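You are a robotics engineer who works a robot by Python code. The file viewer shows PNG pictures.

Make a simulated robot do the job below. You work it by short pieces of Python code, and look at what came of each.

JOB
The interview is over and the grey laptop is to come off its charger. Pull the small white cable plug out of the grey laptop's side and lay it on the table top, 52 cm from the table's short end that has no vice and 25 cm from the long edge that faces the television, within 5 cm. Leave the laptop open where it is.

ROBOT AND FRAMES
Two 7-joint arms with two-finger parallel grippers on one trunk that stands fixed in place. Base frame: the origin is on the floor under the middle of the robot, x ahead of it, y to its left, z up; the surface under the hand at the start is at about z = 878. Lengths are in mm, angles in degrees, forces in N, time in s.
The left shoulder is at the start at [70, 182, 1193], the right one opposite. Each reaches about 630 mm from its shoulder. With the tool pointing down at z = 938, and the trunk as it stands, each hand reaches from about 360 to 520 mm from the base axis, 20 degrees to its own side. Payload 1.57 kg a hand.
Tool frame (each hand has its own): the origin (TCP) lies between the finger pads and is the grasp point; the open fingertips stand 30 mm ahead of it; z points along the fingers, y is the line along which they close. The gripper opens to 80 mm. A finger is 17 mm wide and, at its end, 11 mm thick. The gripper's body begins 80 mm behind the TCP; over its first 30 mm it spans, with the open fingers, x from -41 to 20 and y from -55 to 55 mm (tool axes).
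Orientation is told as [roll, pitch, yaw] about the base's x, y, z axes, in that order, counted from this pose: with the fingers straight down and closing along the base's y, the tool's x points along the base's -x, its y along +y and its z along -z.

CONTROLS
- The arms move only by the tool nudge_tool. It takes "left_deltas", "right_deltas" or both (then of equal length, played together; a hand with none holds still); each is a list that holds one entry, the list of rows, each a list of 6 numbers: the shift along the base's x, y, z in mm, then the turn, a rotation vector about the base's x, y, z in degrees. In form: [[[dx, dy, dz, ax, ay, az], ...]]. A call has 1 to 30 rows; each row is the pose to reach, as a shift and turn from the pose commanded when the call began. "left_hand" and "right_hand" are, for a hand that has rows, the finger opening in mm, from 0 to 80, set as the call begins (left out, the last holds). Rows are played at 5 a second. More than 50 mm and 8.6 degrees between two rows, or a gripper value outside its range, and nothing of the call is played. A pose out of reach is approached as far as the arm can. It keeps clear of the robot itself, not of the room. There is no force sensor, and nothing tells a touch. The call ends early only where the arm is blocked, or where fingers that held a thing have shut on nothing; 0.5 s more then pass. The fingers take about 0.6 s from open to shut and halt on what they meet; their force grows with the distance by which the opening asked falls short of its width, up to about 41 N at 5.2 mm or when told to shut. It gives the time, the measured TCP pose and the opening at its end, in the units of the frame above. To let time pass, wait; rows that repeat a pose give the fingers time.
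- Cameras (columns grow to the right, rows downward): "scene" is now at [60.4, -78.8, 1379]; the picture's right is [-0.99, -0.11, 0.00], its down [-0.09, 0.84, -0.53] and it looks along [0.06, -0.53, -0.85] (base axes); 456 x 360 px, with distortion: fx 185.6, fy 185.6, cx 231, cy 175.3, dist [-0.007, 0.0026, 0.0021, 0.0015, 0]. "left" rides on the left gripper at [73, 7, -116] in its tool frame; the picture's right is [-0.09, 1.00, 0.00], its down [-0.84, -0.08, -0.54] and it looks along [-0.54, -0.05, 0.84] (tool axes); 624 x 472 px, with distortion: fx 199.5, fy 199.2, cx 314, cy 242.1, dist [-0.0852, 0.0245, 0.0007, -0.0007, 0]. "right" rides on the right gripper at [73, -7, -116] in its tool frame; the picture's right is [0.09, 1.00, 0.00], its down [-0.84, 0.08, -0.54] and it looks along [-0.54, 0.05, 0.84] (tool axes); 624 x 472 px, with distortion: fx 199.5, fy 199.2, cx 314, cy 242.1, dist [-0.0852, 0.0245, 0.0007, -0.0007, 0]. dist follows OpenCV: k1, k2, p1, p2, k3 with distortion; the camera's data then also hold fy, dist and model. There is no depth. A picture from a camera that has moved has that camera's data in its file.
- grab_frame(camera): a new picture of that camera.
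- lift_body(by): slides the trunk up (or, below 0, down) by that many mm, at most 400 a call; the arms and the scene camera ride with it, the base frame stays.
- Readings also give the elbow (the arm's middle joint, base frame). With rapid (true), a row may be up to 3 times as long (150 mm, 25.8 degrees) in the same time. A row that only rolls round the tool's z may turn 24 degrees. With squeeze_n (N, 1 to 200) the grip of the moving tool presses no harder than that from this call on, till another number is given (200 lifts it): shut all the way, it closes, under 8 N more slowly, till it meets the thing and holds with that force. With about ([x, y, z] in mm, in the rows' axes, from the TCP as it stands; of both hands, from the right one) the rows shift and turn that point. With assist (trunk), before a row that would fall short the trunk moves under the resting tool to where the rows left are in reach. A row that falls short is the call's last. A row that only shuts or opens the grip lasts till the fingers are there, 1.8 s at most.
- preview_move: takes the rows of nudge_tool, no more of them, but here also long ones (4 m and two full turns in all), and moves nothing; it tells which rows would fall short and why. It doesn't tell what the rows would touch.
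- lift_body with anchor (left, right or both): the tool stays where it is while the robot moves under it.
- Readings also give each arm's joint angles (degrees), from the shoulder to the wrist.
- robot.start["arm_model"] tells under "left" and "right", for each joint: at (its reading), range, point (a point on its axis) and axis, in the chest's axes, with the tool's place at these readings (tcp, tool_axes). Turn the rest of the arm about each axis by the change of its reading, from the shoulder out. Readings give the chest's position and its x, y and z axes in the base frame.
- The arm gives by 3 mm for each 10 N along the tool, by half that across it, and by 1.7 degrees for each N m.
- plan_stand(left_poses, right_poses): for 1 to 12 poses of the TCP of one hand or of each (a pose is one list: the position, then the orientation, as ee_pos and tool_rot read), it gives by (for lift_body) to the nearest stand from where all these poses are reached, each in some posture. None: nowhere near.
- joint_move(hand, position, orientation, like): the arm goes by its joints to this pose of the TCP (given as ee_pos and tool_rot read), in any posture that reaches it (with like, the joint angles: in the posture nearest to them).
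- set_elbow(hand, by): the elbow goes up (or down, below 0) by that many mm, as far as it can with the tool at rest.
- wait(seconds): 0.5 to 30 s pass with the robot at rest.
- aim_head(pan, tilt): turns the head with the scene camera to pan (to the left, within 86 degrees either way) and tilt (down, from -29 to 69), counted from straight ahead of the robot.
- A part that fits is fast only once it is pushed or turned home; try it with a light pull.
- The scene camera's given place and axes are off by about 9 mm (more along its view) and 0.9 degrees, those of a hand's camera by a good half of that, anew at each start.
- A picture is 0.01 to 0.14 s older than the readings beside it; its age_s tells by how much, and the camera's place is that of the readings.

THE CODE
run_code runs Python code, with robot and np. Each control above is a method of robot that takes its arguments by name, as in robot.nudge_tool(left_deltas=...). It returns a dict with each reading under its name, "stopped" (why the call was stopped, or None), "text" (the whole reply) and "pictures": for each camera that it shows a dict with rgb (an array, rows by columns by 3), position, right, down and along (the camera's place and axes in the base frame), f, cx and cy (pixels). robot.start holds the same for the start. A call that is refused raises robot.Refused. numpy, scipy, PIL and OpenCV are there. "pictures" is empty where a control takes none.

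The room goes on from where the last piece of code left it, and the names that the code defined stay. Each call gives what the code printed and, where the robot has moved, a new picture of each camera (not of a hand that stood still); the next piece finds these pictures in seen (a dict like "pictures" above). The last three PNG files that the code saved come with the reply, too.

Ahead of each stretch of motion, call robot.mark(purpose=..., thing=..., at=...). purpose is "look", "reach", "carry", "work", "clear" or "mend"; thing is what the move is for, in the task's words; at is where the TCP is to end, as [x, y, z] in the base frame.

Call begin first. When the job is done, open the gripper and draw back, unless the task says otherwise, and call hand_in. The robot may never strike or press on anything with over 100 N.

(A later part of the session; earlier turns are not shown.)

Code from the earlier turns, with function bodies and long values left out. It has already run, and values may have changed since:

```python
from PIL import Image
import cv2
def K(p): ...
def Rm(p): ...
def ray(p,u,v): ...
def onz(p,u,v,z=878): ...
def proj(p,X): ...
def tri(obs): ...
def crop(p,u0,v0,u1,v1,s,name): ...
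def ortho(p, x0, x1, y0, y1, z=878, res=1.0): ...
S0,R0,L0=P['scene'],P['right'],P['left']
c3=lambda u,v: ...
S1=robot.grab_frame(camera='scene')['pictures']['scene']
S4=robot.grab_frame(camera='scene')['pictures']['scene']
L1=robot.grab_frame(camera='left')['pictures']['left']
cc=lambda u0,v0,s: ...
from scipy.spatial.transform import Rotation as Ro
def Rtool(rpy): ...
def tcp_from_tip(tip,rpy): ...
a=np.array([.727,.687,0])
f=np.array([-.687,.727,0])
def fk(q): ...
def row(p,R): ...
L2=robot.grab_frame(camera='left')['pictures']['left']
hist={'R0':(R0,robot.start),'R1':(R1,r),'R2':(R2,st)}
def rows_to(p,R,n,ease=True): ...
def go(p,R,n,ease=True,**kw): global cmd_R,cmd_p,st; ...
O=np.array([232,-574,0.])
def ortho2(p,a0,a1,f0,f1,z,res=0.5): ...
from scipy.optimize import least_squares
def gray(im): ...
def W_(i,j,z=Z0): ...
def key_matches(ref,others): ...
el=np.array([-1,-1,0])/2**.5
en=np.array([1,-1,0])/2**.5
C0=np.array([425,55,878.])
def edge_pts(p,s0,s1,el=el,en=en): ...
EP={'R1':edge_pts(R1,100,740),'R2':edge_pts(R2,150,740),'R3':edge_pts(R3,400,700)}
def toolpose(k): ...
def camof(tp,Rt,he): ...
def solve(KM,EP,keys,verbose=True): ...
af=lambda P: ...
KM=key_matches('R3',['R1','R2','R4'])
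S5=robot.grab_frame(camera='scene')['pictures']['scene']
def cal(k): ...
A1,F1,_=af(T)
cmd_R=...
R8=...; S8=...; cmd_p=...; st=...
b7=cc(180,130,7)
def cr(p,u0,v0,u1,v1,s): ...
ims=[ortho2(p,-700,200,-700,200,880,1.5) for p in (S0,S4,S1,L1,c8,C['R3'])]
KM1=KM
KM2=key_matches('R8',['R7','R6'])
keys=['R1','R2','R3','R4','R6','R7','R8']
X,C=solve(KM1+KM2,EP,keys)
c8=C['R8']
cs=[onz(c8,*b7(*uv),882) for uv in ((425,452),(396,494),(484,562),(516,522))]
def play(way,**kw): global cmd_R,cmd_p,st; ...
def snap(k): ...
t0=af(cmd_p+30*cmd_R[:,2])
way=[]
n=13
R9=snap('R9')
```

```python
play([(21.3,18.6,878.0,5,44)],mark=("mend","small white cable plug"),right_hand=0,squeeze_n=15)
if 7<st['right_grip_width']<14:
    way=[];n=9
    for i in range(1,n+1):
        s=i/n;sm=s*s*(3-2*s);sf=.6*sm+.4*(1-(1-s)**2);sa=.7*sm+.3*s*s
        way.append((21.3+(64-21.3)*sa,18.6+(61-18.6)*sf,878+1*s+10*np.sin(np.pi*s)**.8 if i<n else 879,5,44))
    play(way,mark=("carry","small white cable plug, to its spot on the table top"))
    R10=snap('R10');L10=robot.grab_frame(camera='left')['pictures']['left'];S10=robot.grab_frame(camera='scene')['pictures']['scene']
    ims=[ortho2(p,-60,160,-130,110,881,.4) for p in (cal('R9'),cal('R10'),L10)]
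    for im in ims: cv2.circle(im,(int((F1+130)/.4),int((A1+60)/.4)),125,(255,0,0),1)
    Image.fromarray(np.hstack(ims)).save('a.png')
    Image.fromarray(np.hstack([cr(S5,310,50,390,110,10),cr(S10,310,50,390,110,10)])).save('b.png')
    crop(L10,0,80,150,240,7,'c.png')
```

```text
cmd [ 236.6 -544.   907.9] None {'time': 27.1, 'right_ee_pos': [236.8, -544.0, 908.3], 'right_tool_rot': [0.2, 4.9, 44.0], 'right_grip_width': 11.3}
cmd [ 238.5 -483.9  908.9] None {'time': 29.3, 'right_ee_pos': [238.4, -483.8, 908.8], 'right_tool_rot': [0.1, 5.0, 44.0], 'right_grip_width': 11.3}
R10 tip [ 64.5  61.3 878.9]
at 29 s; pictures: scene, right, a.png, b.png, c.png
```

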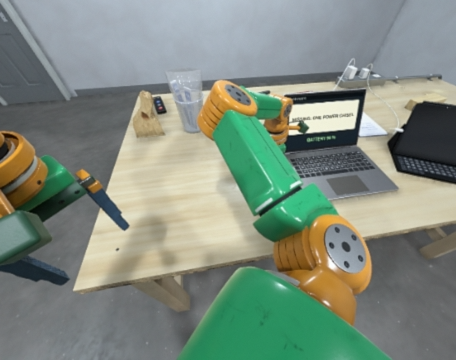

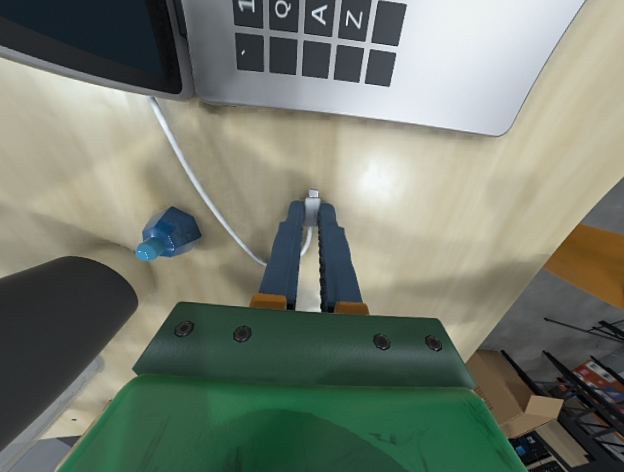

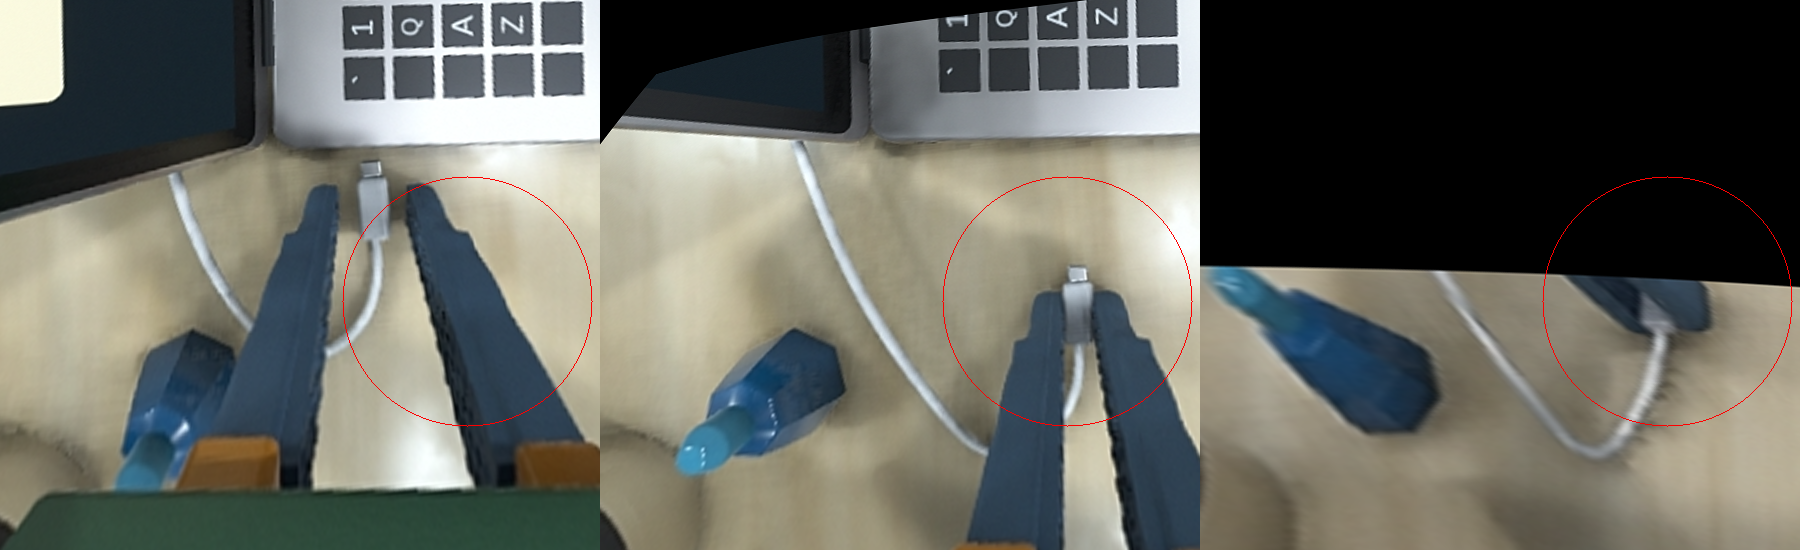

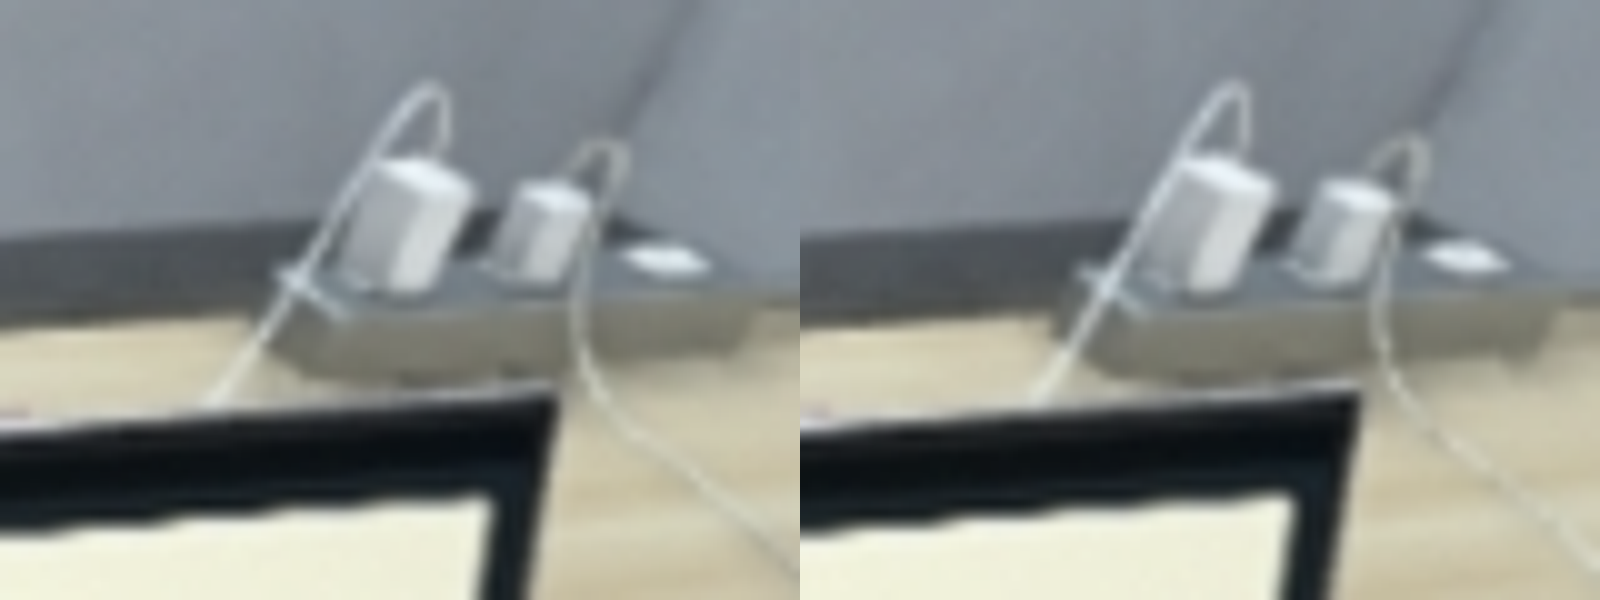

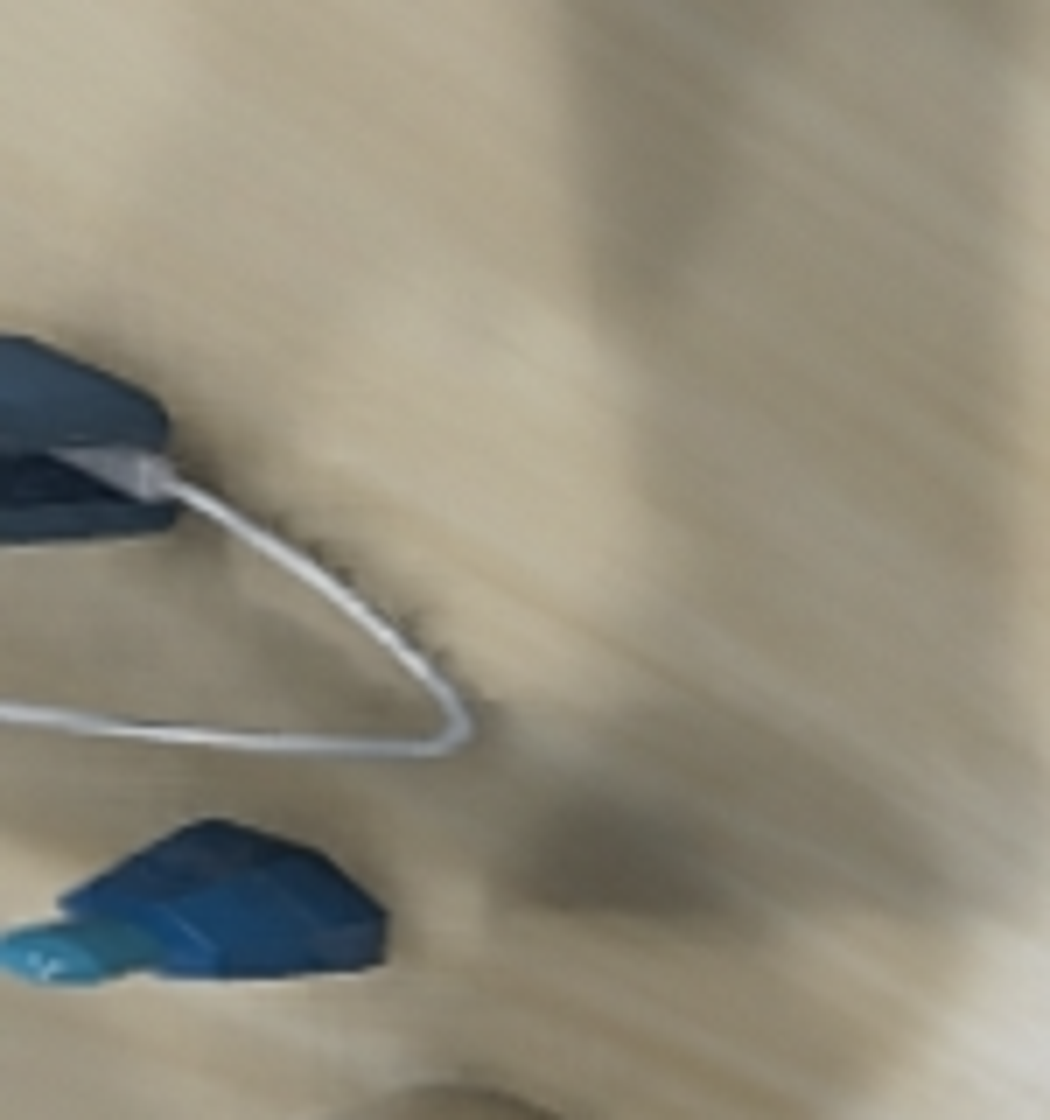

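```python
play([(64,61,878.2,5,44)]*2,mark=("clear","small white cable plug"),right_hand=28)
R11=snap('R11');L11=robot.grab_frame(camera='left')['pictures']['left']
ims=[ortho2(p,-60,160,-130,110,881,.4) for p in (cal('R11'),L11)]
for im in ims: cv2.circle(im,(int((F1+130)/.4),int((A1+60)/.4)),125,(255,0,0),1)
Image.fromarray(np.hstack(ims)).save('a.png');crop(R11,250,160,380,270,8,'b.png')
```

```text
cmd [ 238.5 -483.9  908.1] None {'time': 30.1, 'right_ee_pos': [239.7, -482.7, 908.9], 'right_tool_rot': [0.2, 4.9, 44.0], 'right_grip_width': 28.1}
R11 tip [ 65.6  61.5 878.9]
at 30 s; pictures: scene, right, a.png, b.png
```

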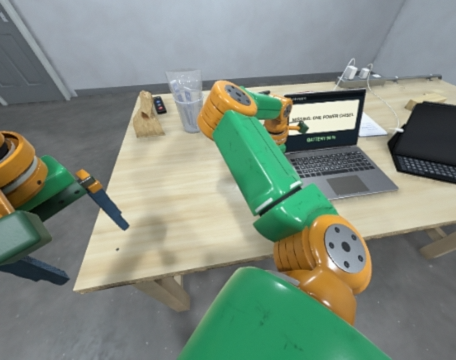

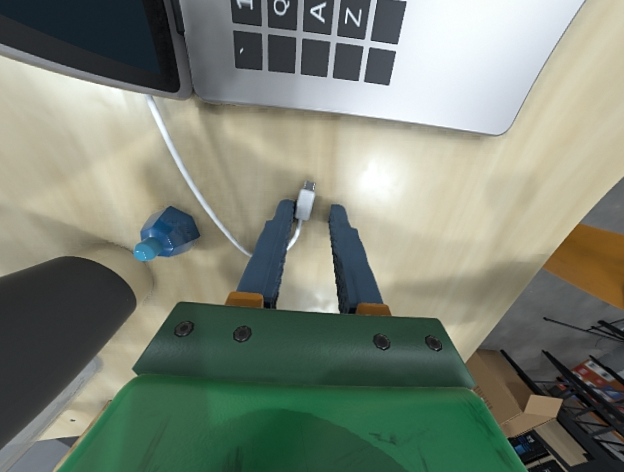

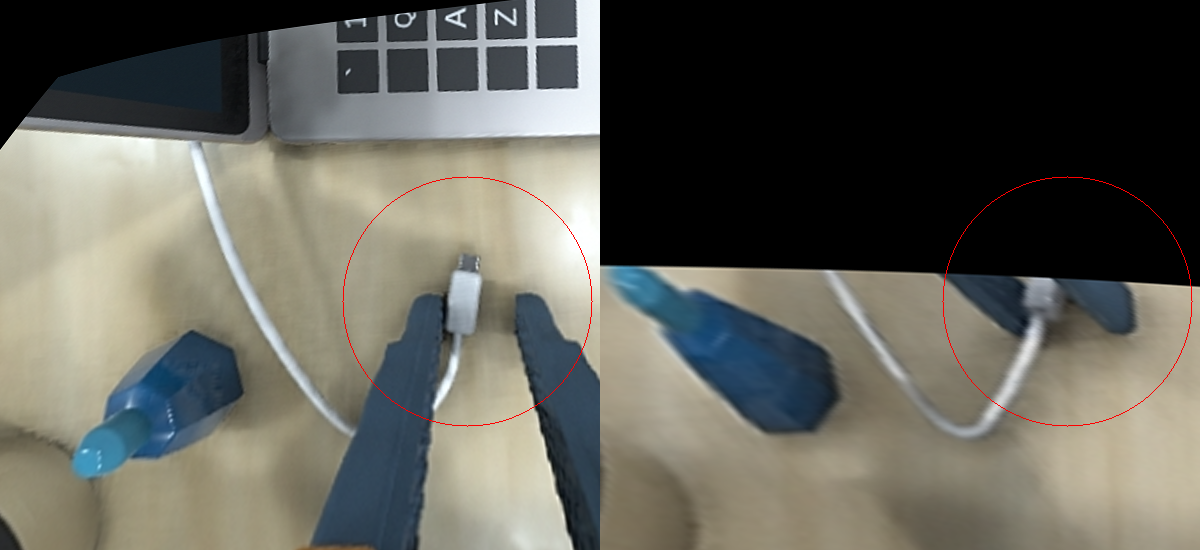

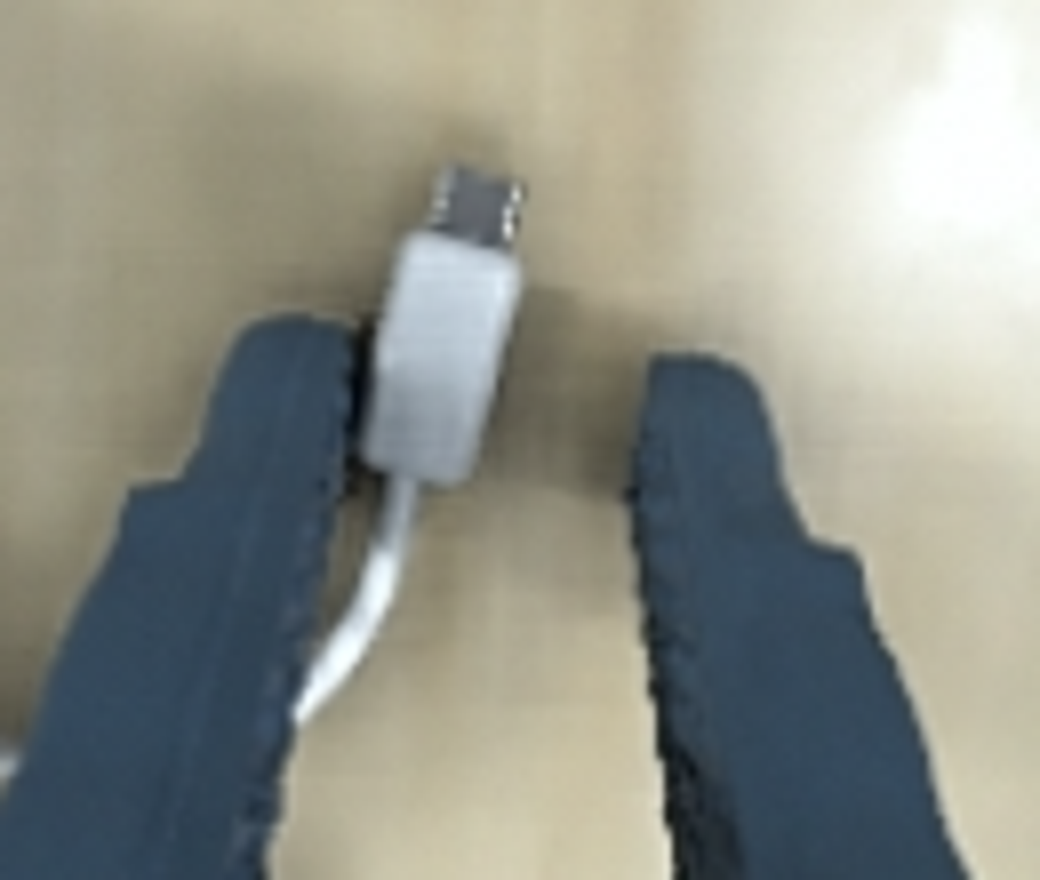

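```python
play([(64,61,878.6,5,44)]*3,mark=("clear","small white cable plug"),right_hand=80)
R12=snap('R12');L12=robot.grab_frame(camera='left')['pictures']['left']
ims=[ortho2(p,-60,160,-130,110,881,.4) for p in (cal('R12'),L12)]
for im in ims: cv2.circle(im,(int((F1+130)/.4),int((A1+60)/.4)),125,(255,0,0),1)
Image.fromarray(np.hstack(ims)).save('a.png');crop(R12,230,150,380,270,8,'b.png')
```

```text
cmd [ 238.5 -483.9  908.5] None {'time': 31.3, 'right_ee_pos': [240.0, -483.0, 909.4], 'right_tool_rot': [0.1, 5.0, 44.0], 'right_grip_width': 79.7}
R12 tip [ 65.5  61.1 879.4]
at 31 s; pictures: scene, right, a.png, b.png
```

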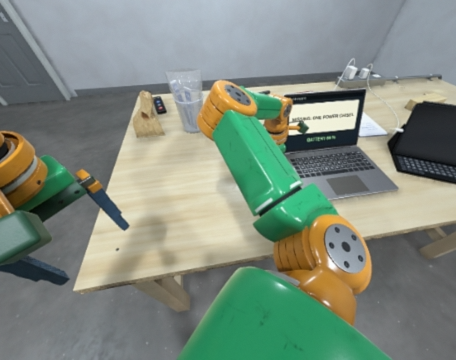

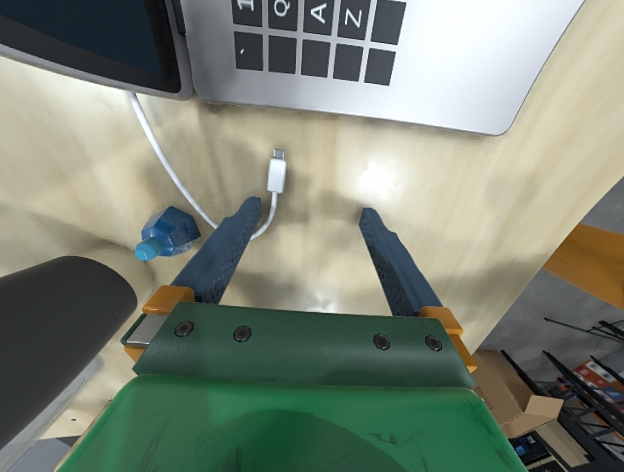

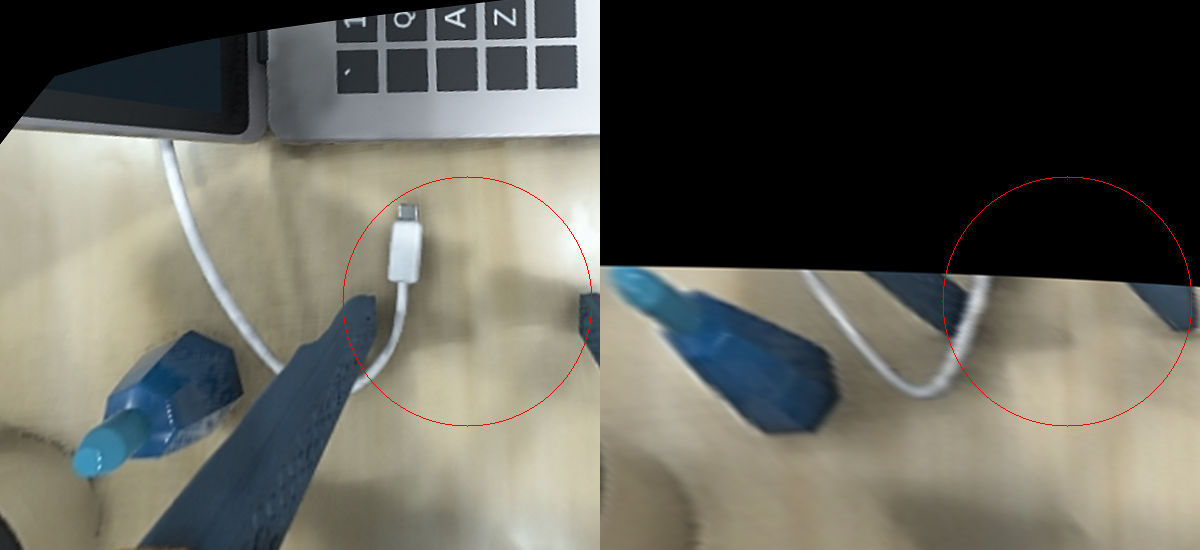

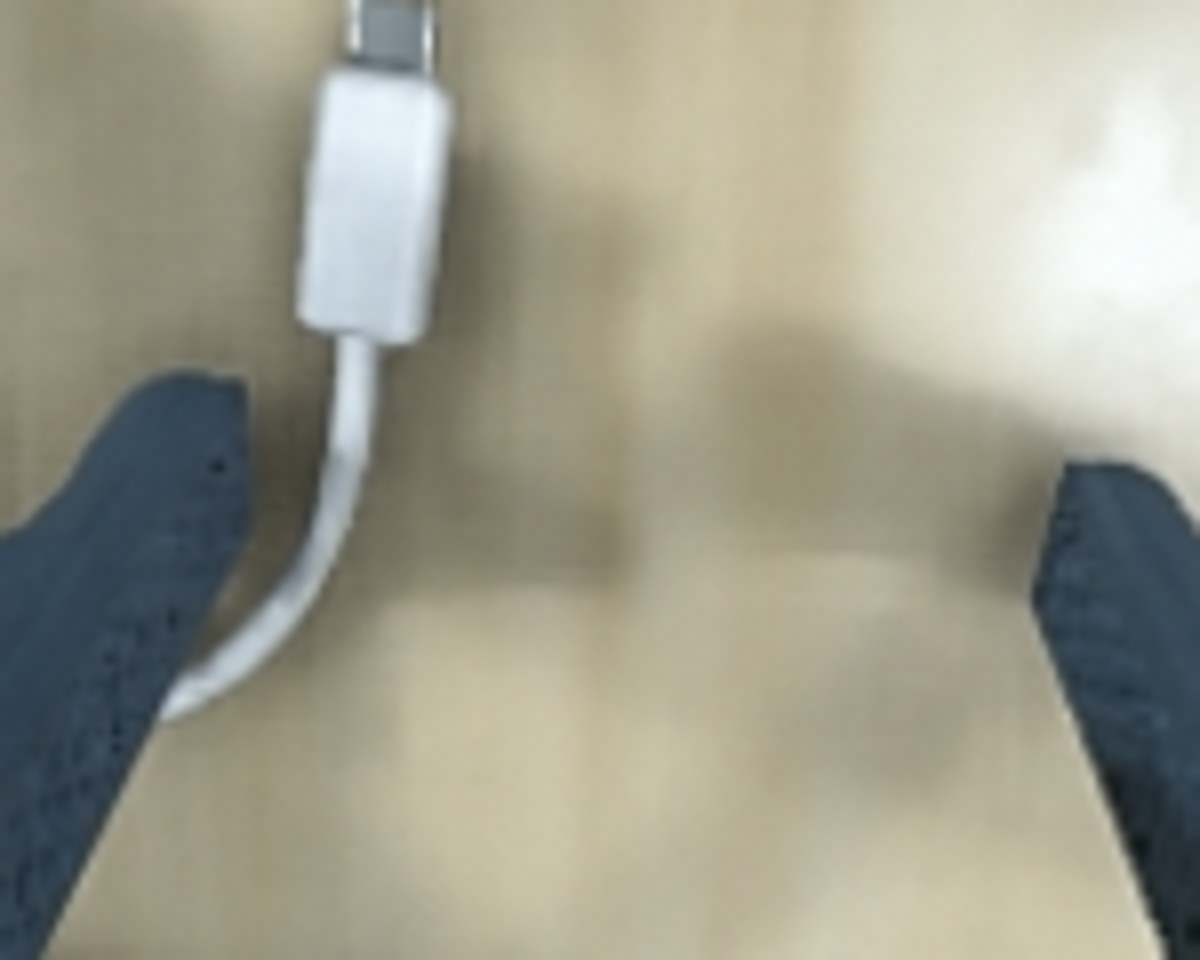

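```python
def plugpos(k,ref='R12'):
    o0=gray(ortho2(cal(ref),0,90,-10,90,882,.1));o1=gray(ortho2(cal(k),0,90,-10,90,882,.1))
    Tm=o0[200:560,330:520];Cc=cv2.matchTemplate(o1,Tm,cv2.TM_CCOEFF_NORMED);y,x=np.unravel_index(Cc.argmax(),Cc.shape)
    return (y-200)*.1,(x-330)*.1,Cc.max()
st=robot.wait(seconds=4);R13=snap('R13');print(plugpos('R13'))
Image.fromarray(np.hstack([cr(R12,220,120,320,250,8),cr(R13,220,120,320,250,8)])).save('a.png')
```

```text
R13 tip [ 65.5  61.1 879.4]
(np.float64(0.0), np.float64(0.1), np.float32(0.99552906))
at 35 s; pictures: scene, a.png
```

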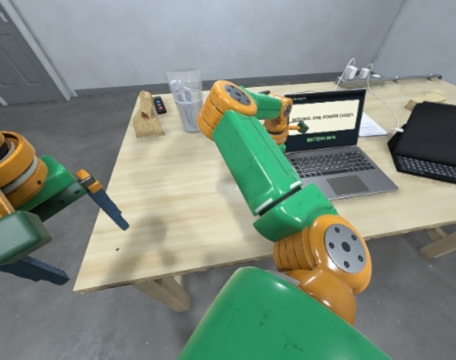

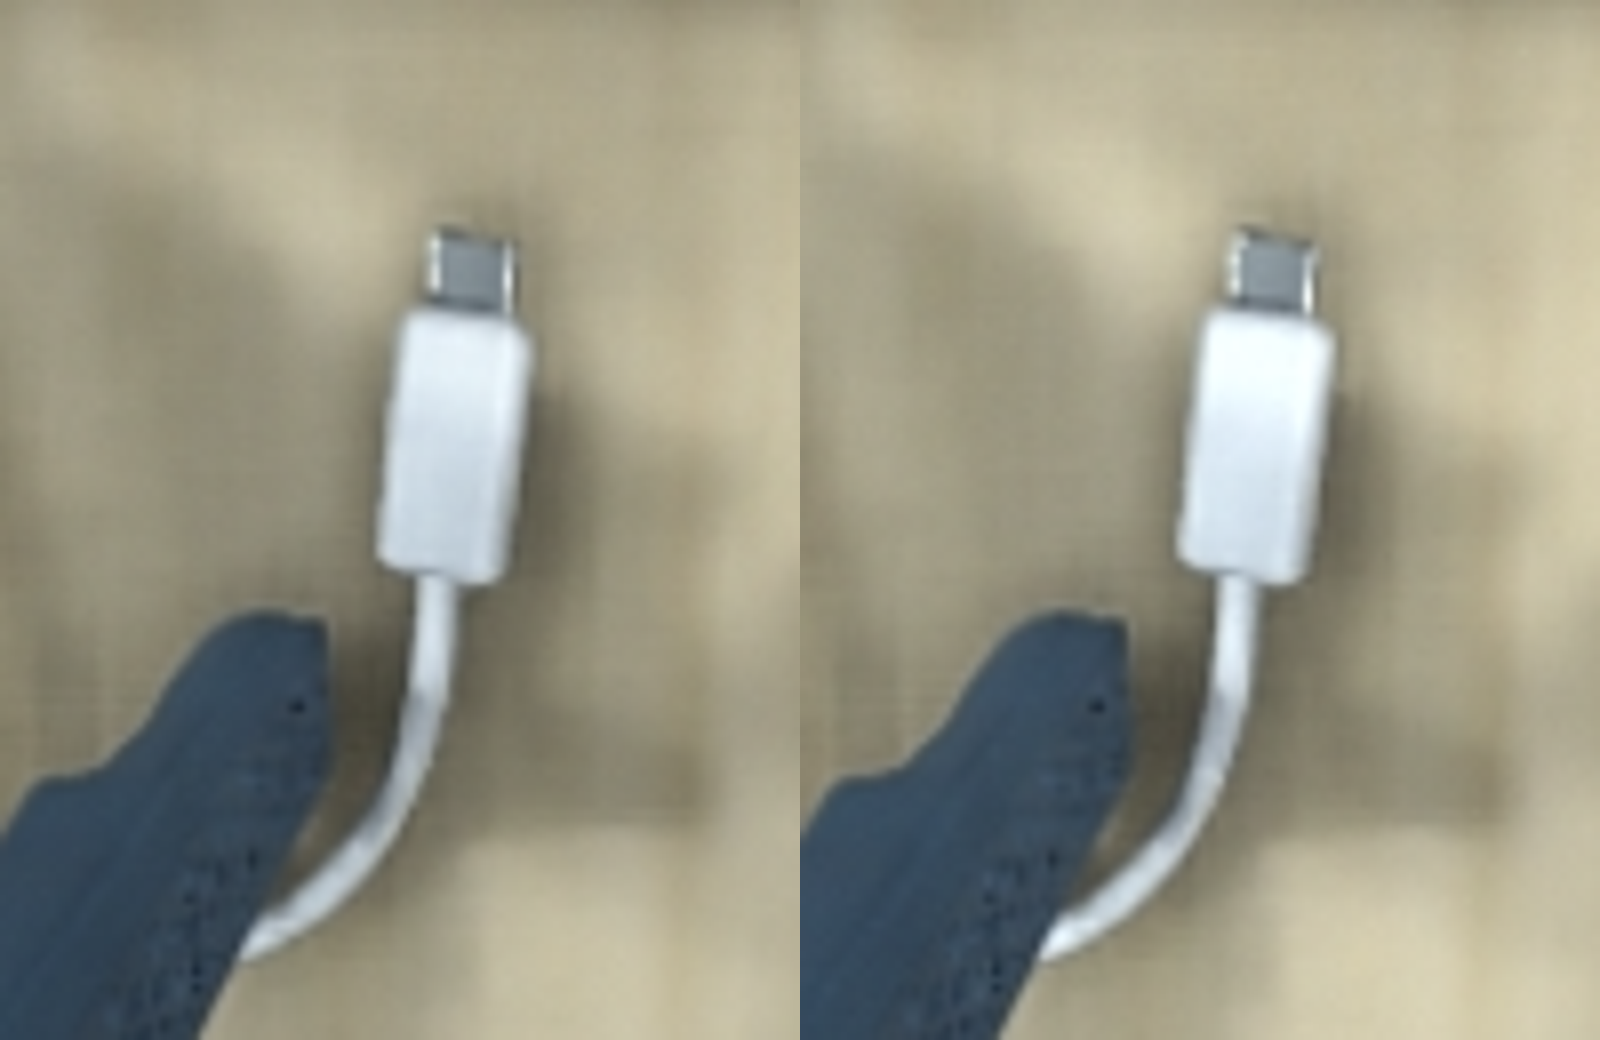

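```python
way=[(64+6*max(0,z-20)/110,61+35*max(0,z-20)/110,878.6+z,5,44) for z in (6,20,45,75,102,122,130)]
play(way,mark=("clear","small white cable plug"))
R14=snap('R14');c14=cal('R14');print(plugpos('R14'))
S14=robot.grab_frame(camera='scene')['pictures']['scene'];L14=robot.grab_frame(camera='left')['pictures']['left']
k8=cc(220,120,8);c13=cal('R13')
corner=np.mean([onz(C['R8'],578,275.5,877.6),onz(C['R1'],*c3(1462,967),877.6),onz(L0,*c3(1093,625),877.6)],0);print('corner',corner,onz(C['R8'],578,275.5,877.6))
for nm,uv in (('centre',(452,445)),('nose',(473,235)),('tail',(438,578))):
    Pp=onz(c13,*k8(*uv),882);d=Pp-corner;print(nm,Pp,'from short end %.0f, from long edge %.0f, off %.0f'%(d@el,d@en,np.hypot(d@el-520,d@en-250)))
im=ortho2(c14,-100,200,-150,380,881,.45);cv2.circle(im,(int((F1+150)/.45),int((A1+100)/.45)),111,(255,0,0),1);Image.fromarray(im).save('a.png')
Image.fromarray(np.vstack([cr(S5,110,50,456,220,4),cr(S14,110,50,456,220,4)])).save('b.png')
Image.fromarray(np.hstack([cr(L2,0,150,180,440,4),cr(L14,0,150,180,440,4)])).save('c.png')
```

```text
cmd [ 218.8 -454.3 1038.5] None {'time': 37.1, 'right_ee_pos': [219.0, -453.7, 1039.3], 'right_tool_rot': [0.0, 5.0, 44.0], 'right_grip_width': 79.7}
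R14 tip [  71.    96.1 1009.4]
(np.float64(-0.30000000000000004), np.float64(0.5), np.float32(0.927422))
corner [430.1  57.8 877.6] [434.2  60.9 877.6]
centre [ 239.  -523.3  882. ] from short end 546, from long edge 276, off 37
nose [ 224.8 -535.   882. ] from short end 564, from long edge 274, off 50
tail [ 248.8 -515.3  882. ] from short end 533, from long edge 277, off 30
at 37 s; pictures: scene, right, a.png, b.png, c.png
```

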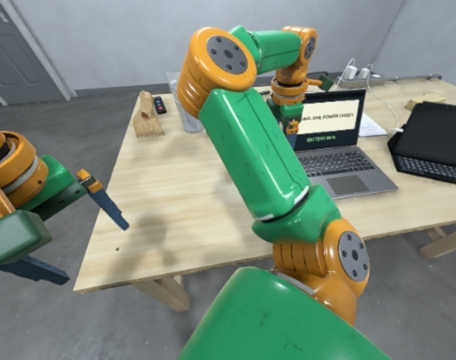

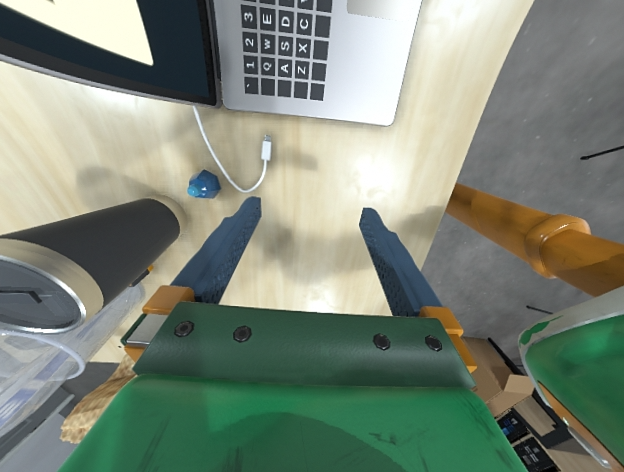

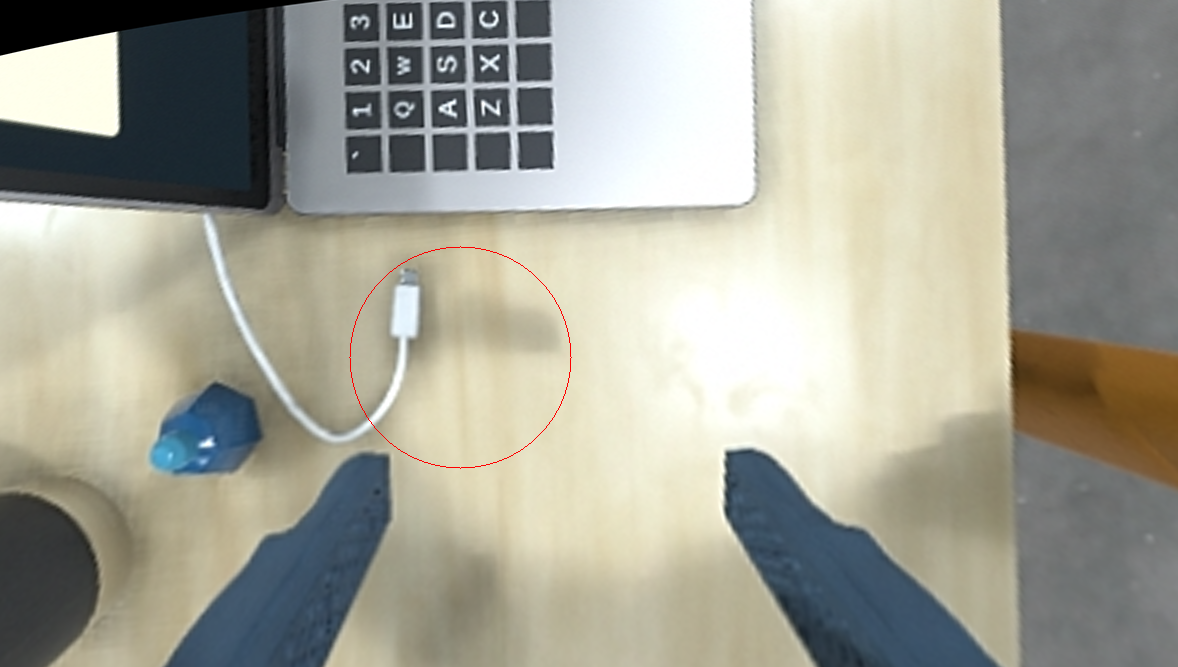

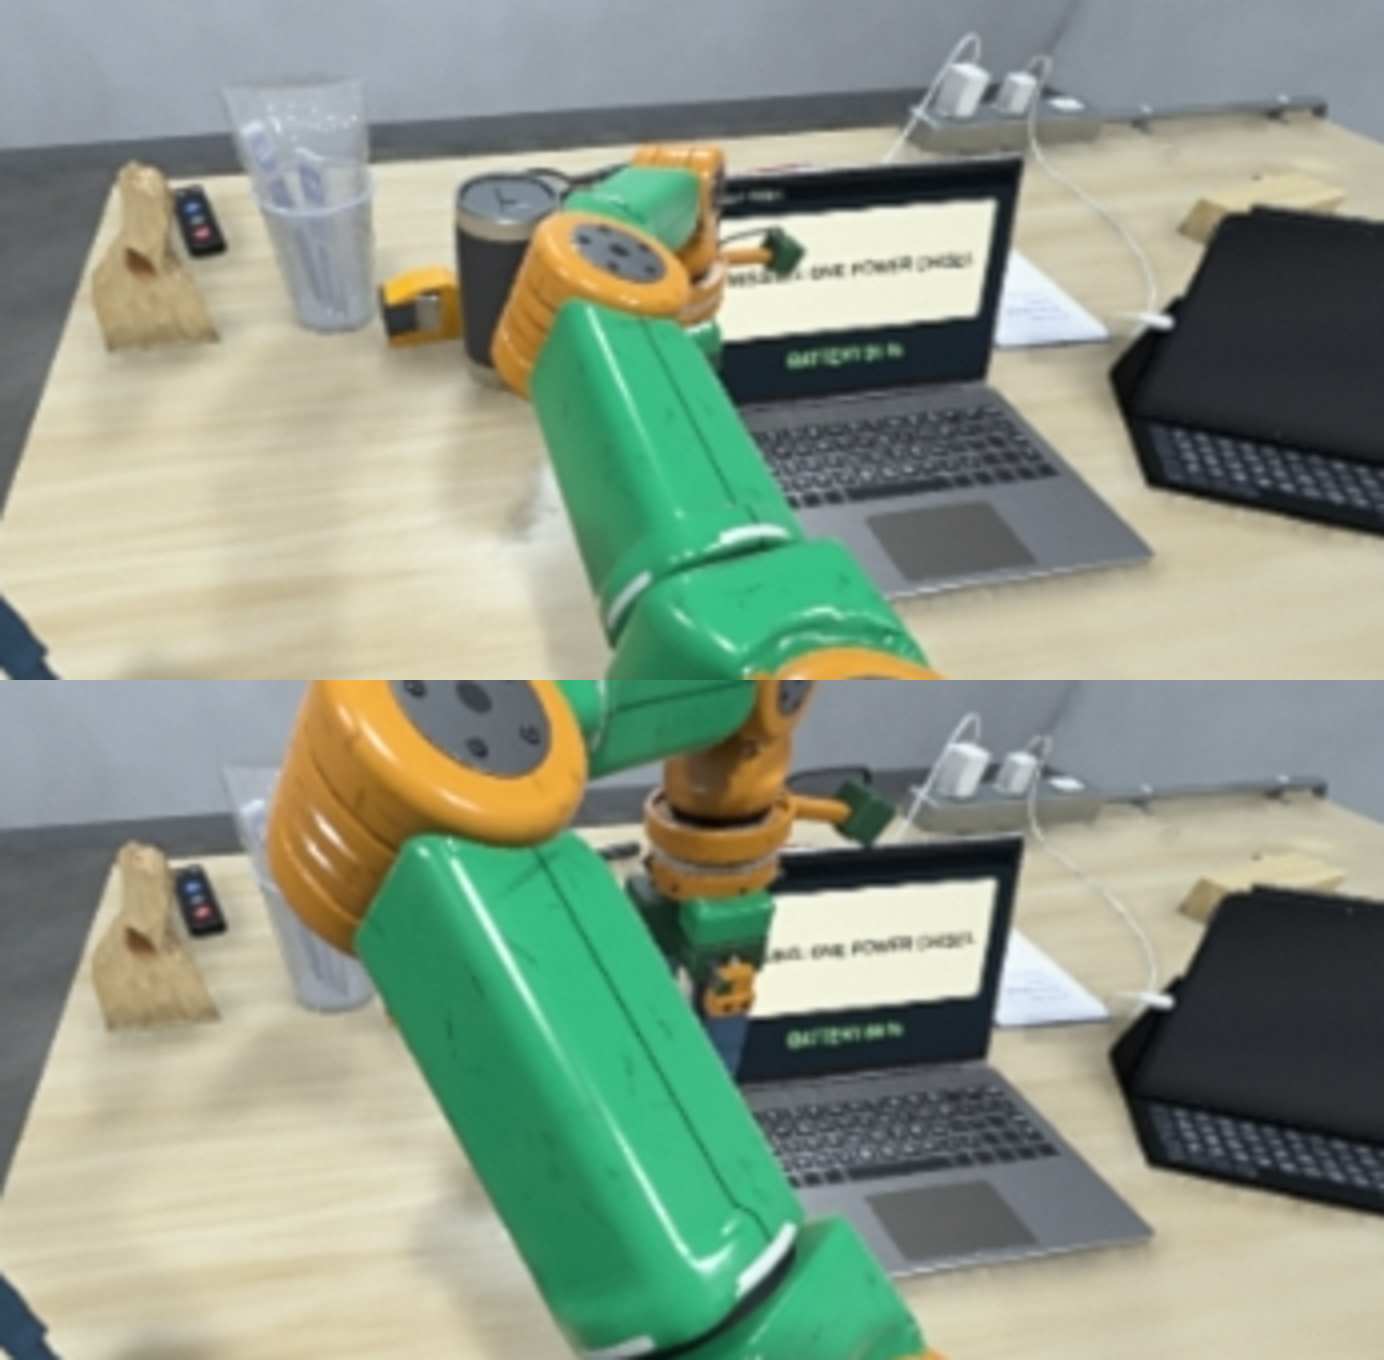

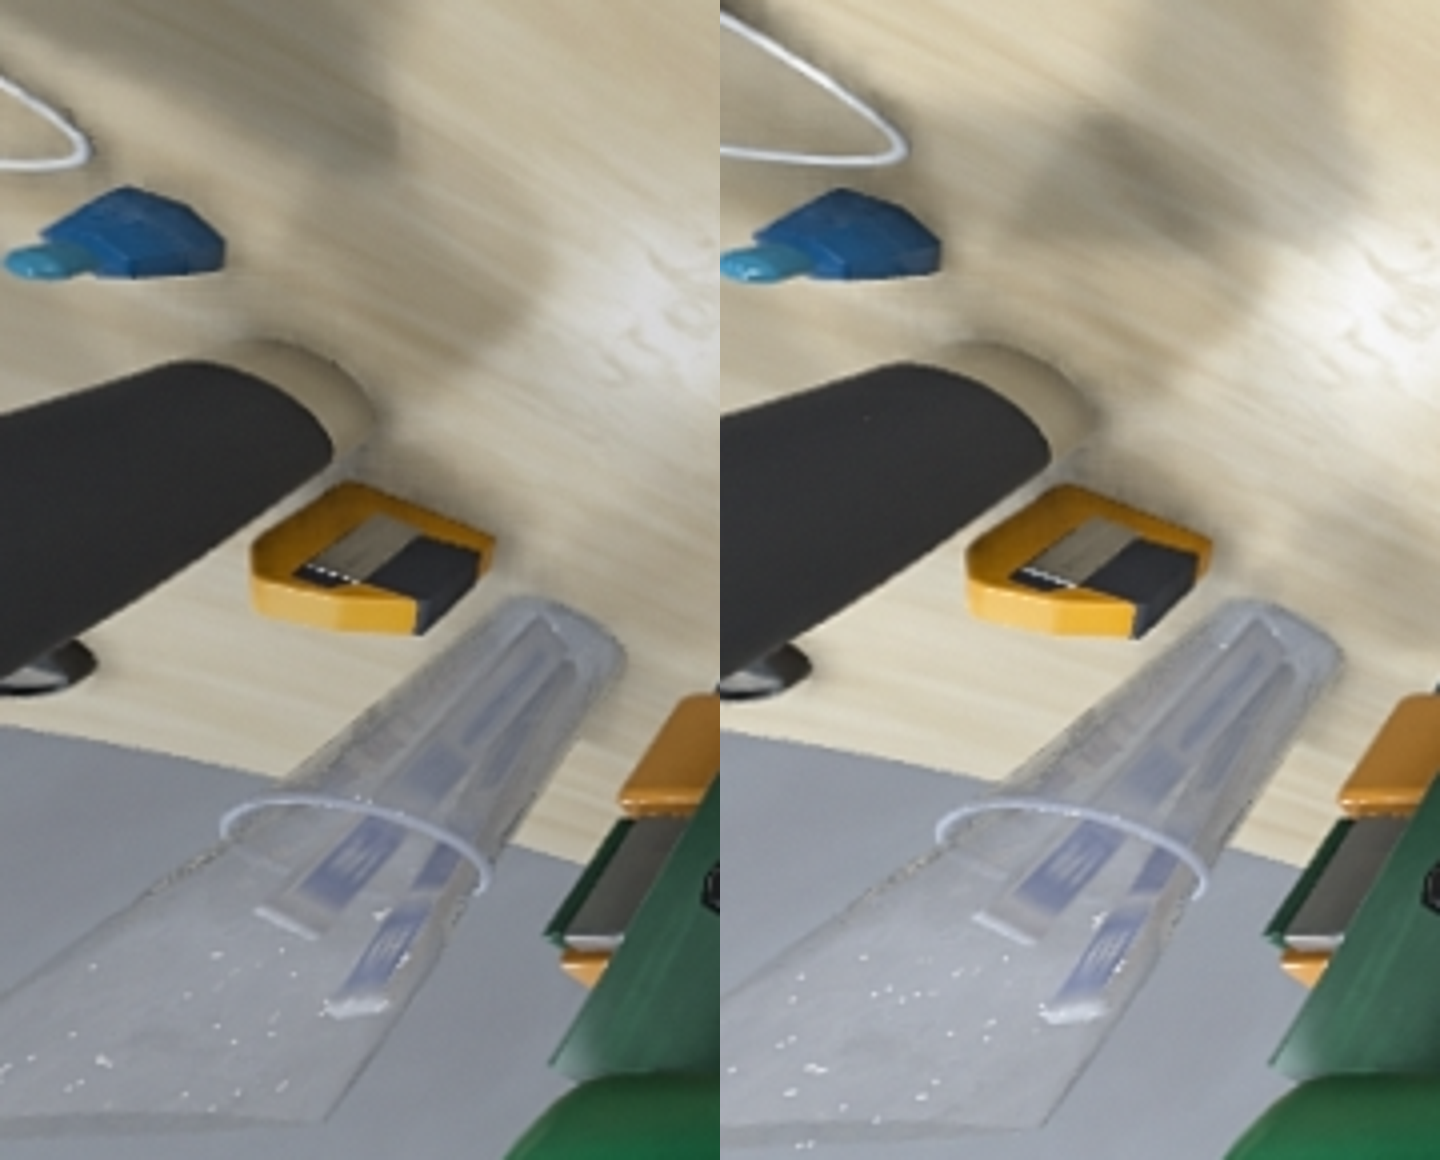

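```python
sL=robot.start
RcL=Rm(L0)@Rtool(sL['left_tool_rot']);U,_,Vt=np.linalg.svd(RcL);RcL=U@Vt;tcL=np.array([72.7,6.8,-116.3])
def camL(p,he):
    if p is None: Rt=np.eye(3);tp=np.zeros(3)
    else: Rt=Rm(p).T@RcL;tp=p['position']-Rt@tcL
    Rw=Ro.from_rotvec(he[3:6],degrees=True).as_matrix()@RcL@Rt.T
    q={k:L0[k] for k in('f','fy','cx','cy','dist')};q.update(position=tp+Rt@(tcL+he[:3]),right=Rw[0],down=Rw[1],along=Rw[2]);return q
FL=[(-1,1,c3(785,653)),(1,1,c3(1094,624)),(-1,-1,c3(799,703)),(1,-1,c3(1091,675))]
Ls=[L0,L1,L2,L14];EL=[edge_pts(p,30,420) for p in Ls];ES=[edge_pts(p,45,400,el=en,en=el) for p in Ls]
def funL(x):
    he=x[:6];r=[he[:3]/3.5,he[3:]/.4]
    for sy,sx,uv in FL: r.append((proj(camL(None,he),[sx*7.9,sy*41,30])[0]-uv)/.5)
    for p,e1,e2 in zip(Ls,EL,ES):
        q=camL(p,he)
        r.append(np.array([(onz(q,*uv,877.7)-C0)@en-x[7] for uv in e1])/1.5)
        r.append(np.array([(onz(q,*uv,877.7)-C0)@el-x[6] for uv in e2])/1.5)
    r.append([(x[7]-2.5)/1.5])
    # shared point with the right camera: the plug's tail while plugged in
    r.append((proj(camL(L1,he),O+21*a+1*f+[0,0,883])[0]-cc(0,110,10)(262,408))/.7)
    return np.concatenate(r)
so=least_squares(funL,np.zeros(8),loss='soft_l1');print(so.x,np.sqrt(np.diag(np.linalg.inv(so.jac.T@so.jac))),np.sqrt(np.mean(so.fun**2)))
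e14=np.array([(onz(c14,*uv,877.7)-C0)@en for uv in edge_pts(R14,570,680)]);print('long edge by the plug',e14)
for nm,uv in (('centre',(452,445)),('nose',(473,235)),('tail',(438,578))):
    d=onz(c13,*k8(*uv),882)-C0;s_,l_=d@el-so.x[6],d@en-np.median(e14);print(nm,'from short end %.0f, from long edge %.0f, off %.0f'%(s_,l_,np.hypot(s_-520,l_-250)))
```

```text
[ 1.3  0.5  2.   0.5  0.1 -0.6 -2.1  2.9] [0.7 0.4 0.7 0.2 0.1 0.1 0.9 0.5] 0.6431296153241121
long edge by the plug [3.  3.3 3.3 3.4 3.5 3.3 3.4 3.5]
centre from short end 543, from long edge 274, off 33
nose from short end 561, from long edge 272, off 47
tail from short end 530, from long edge 275, off 27
at 37 s; pictures: none, as the robot has not moved
```

Request:
hand_in()

```text
Handed in.
```

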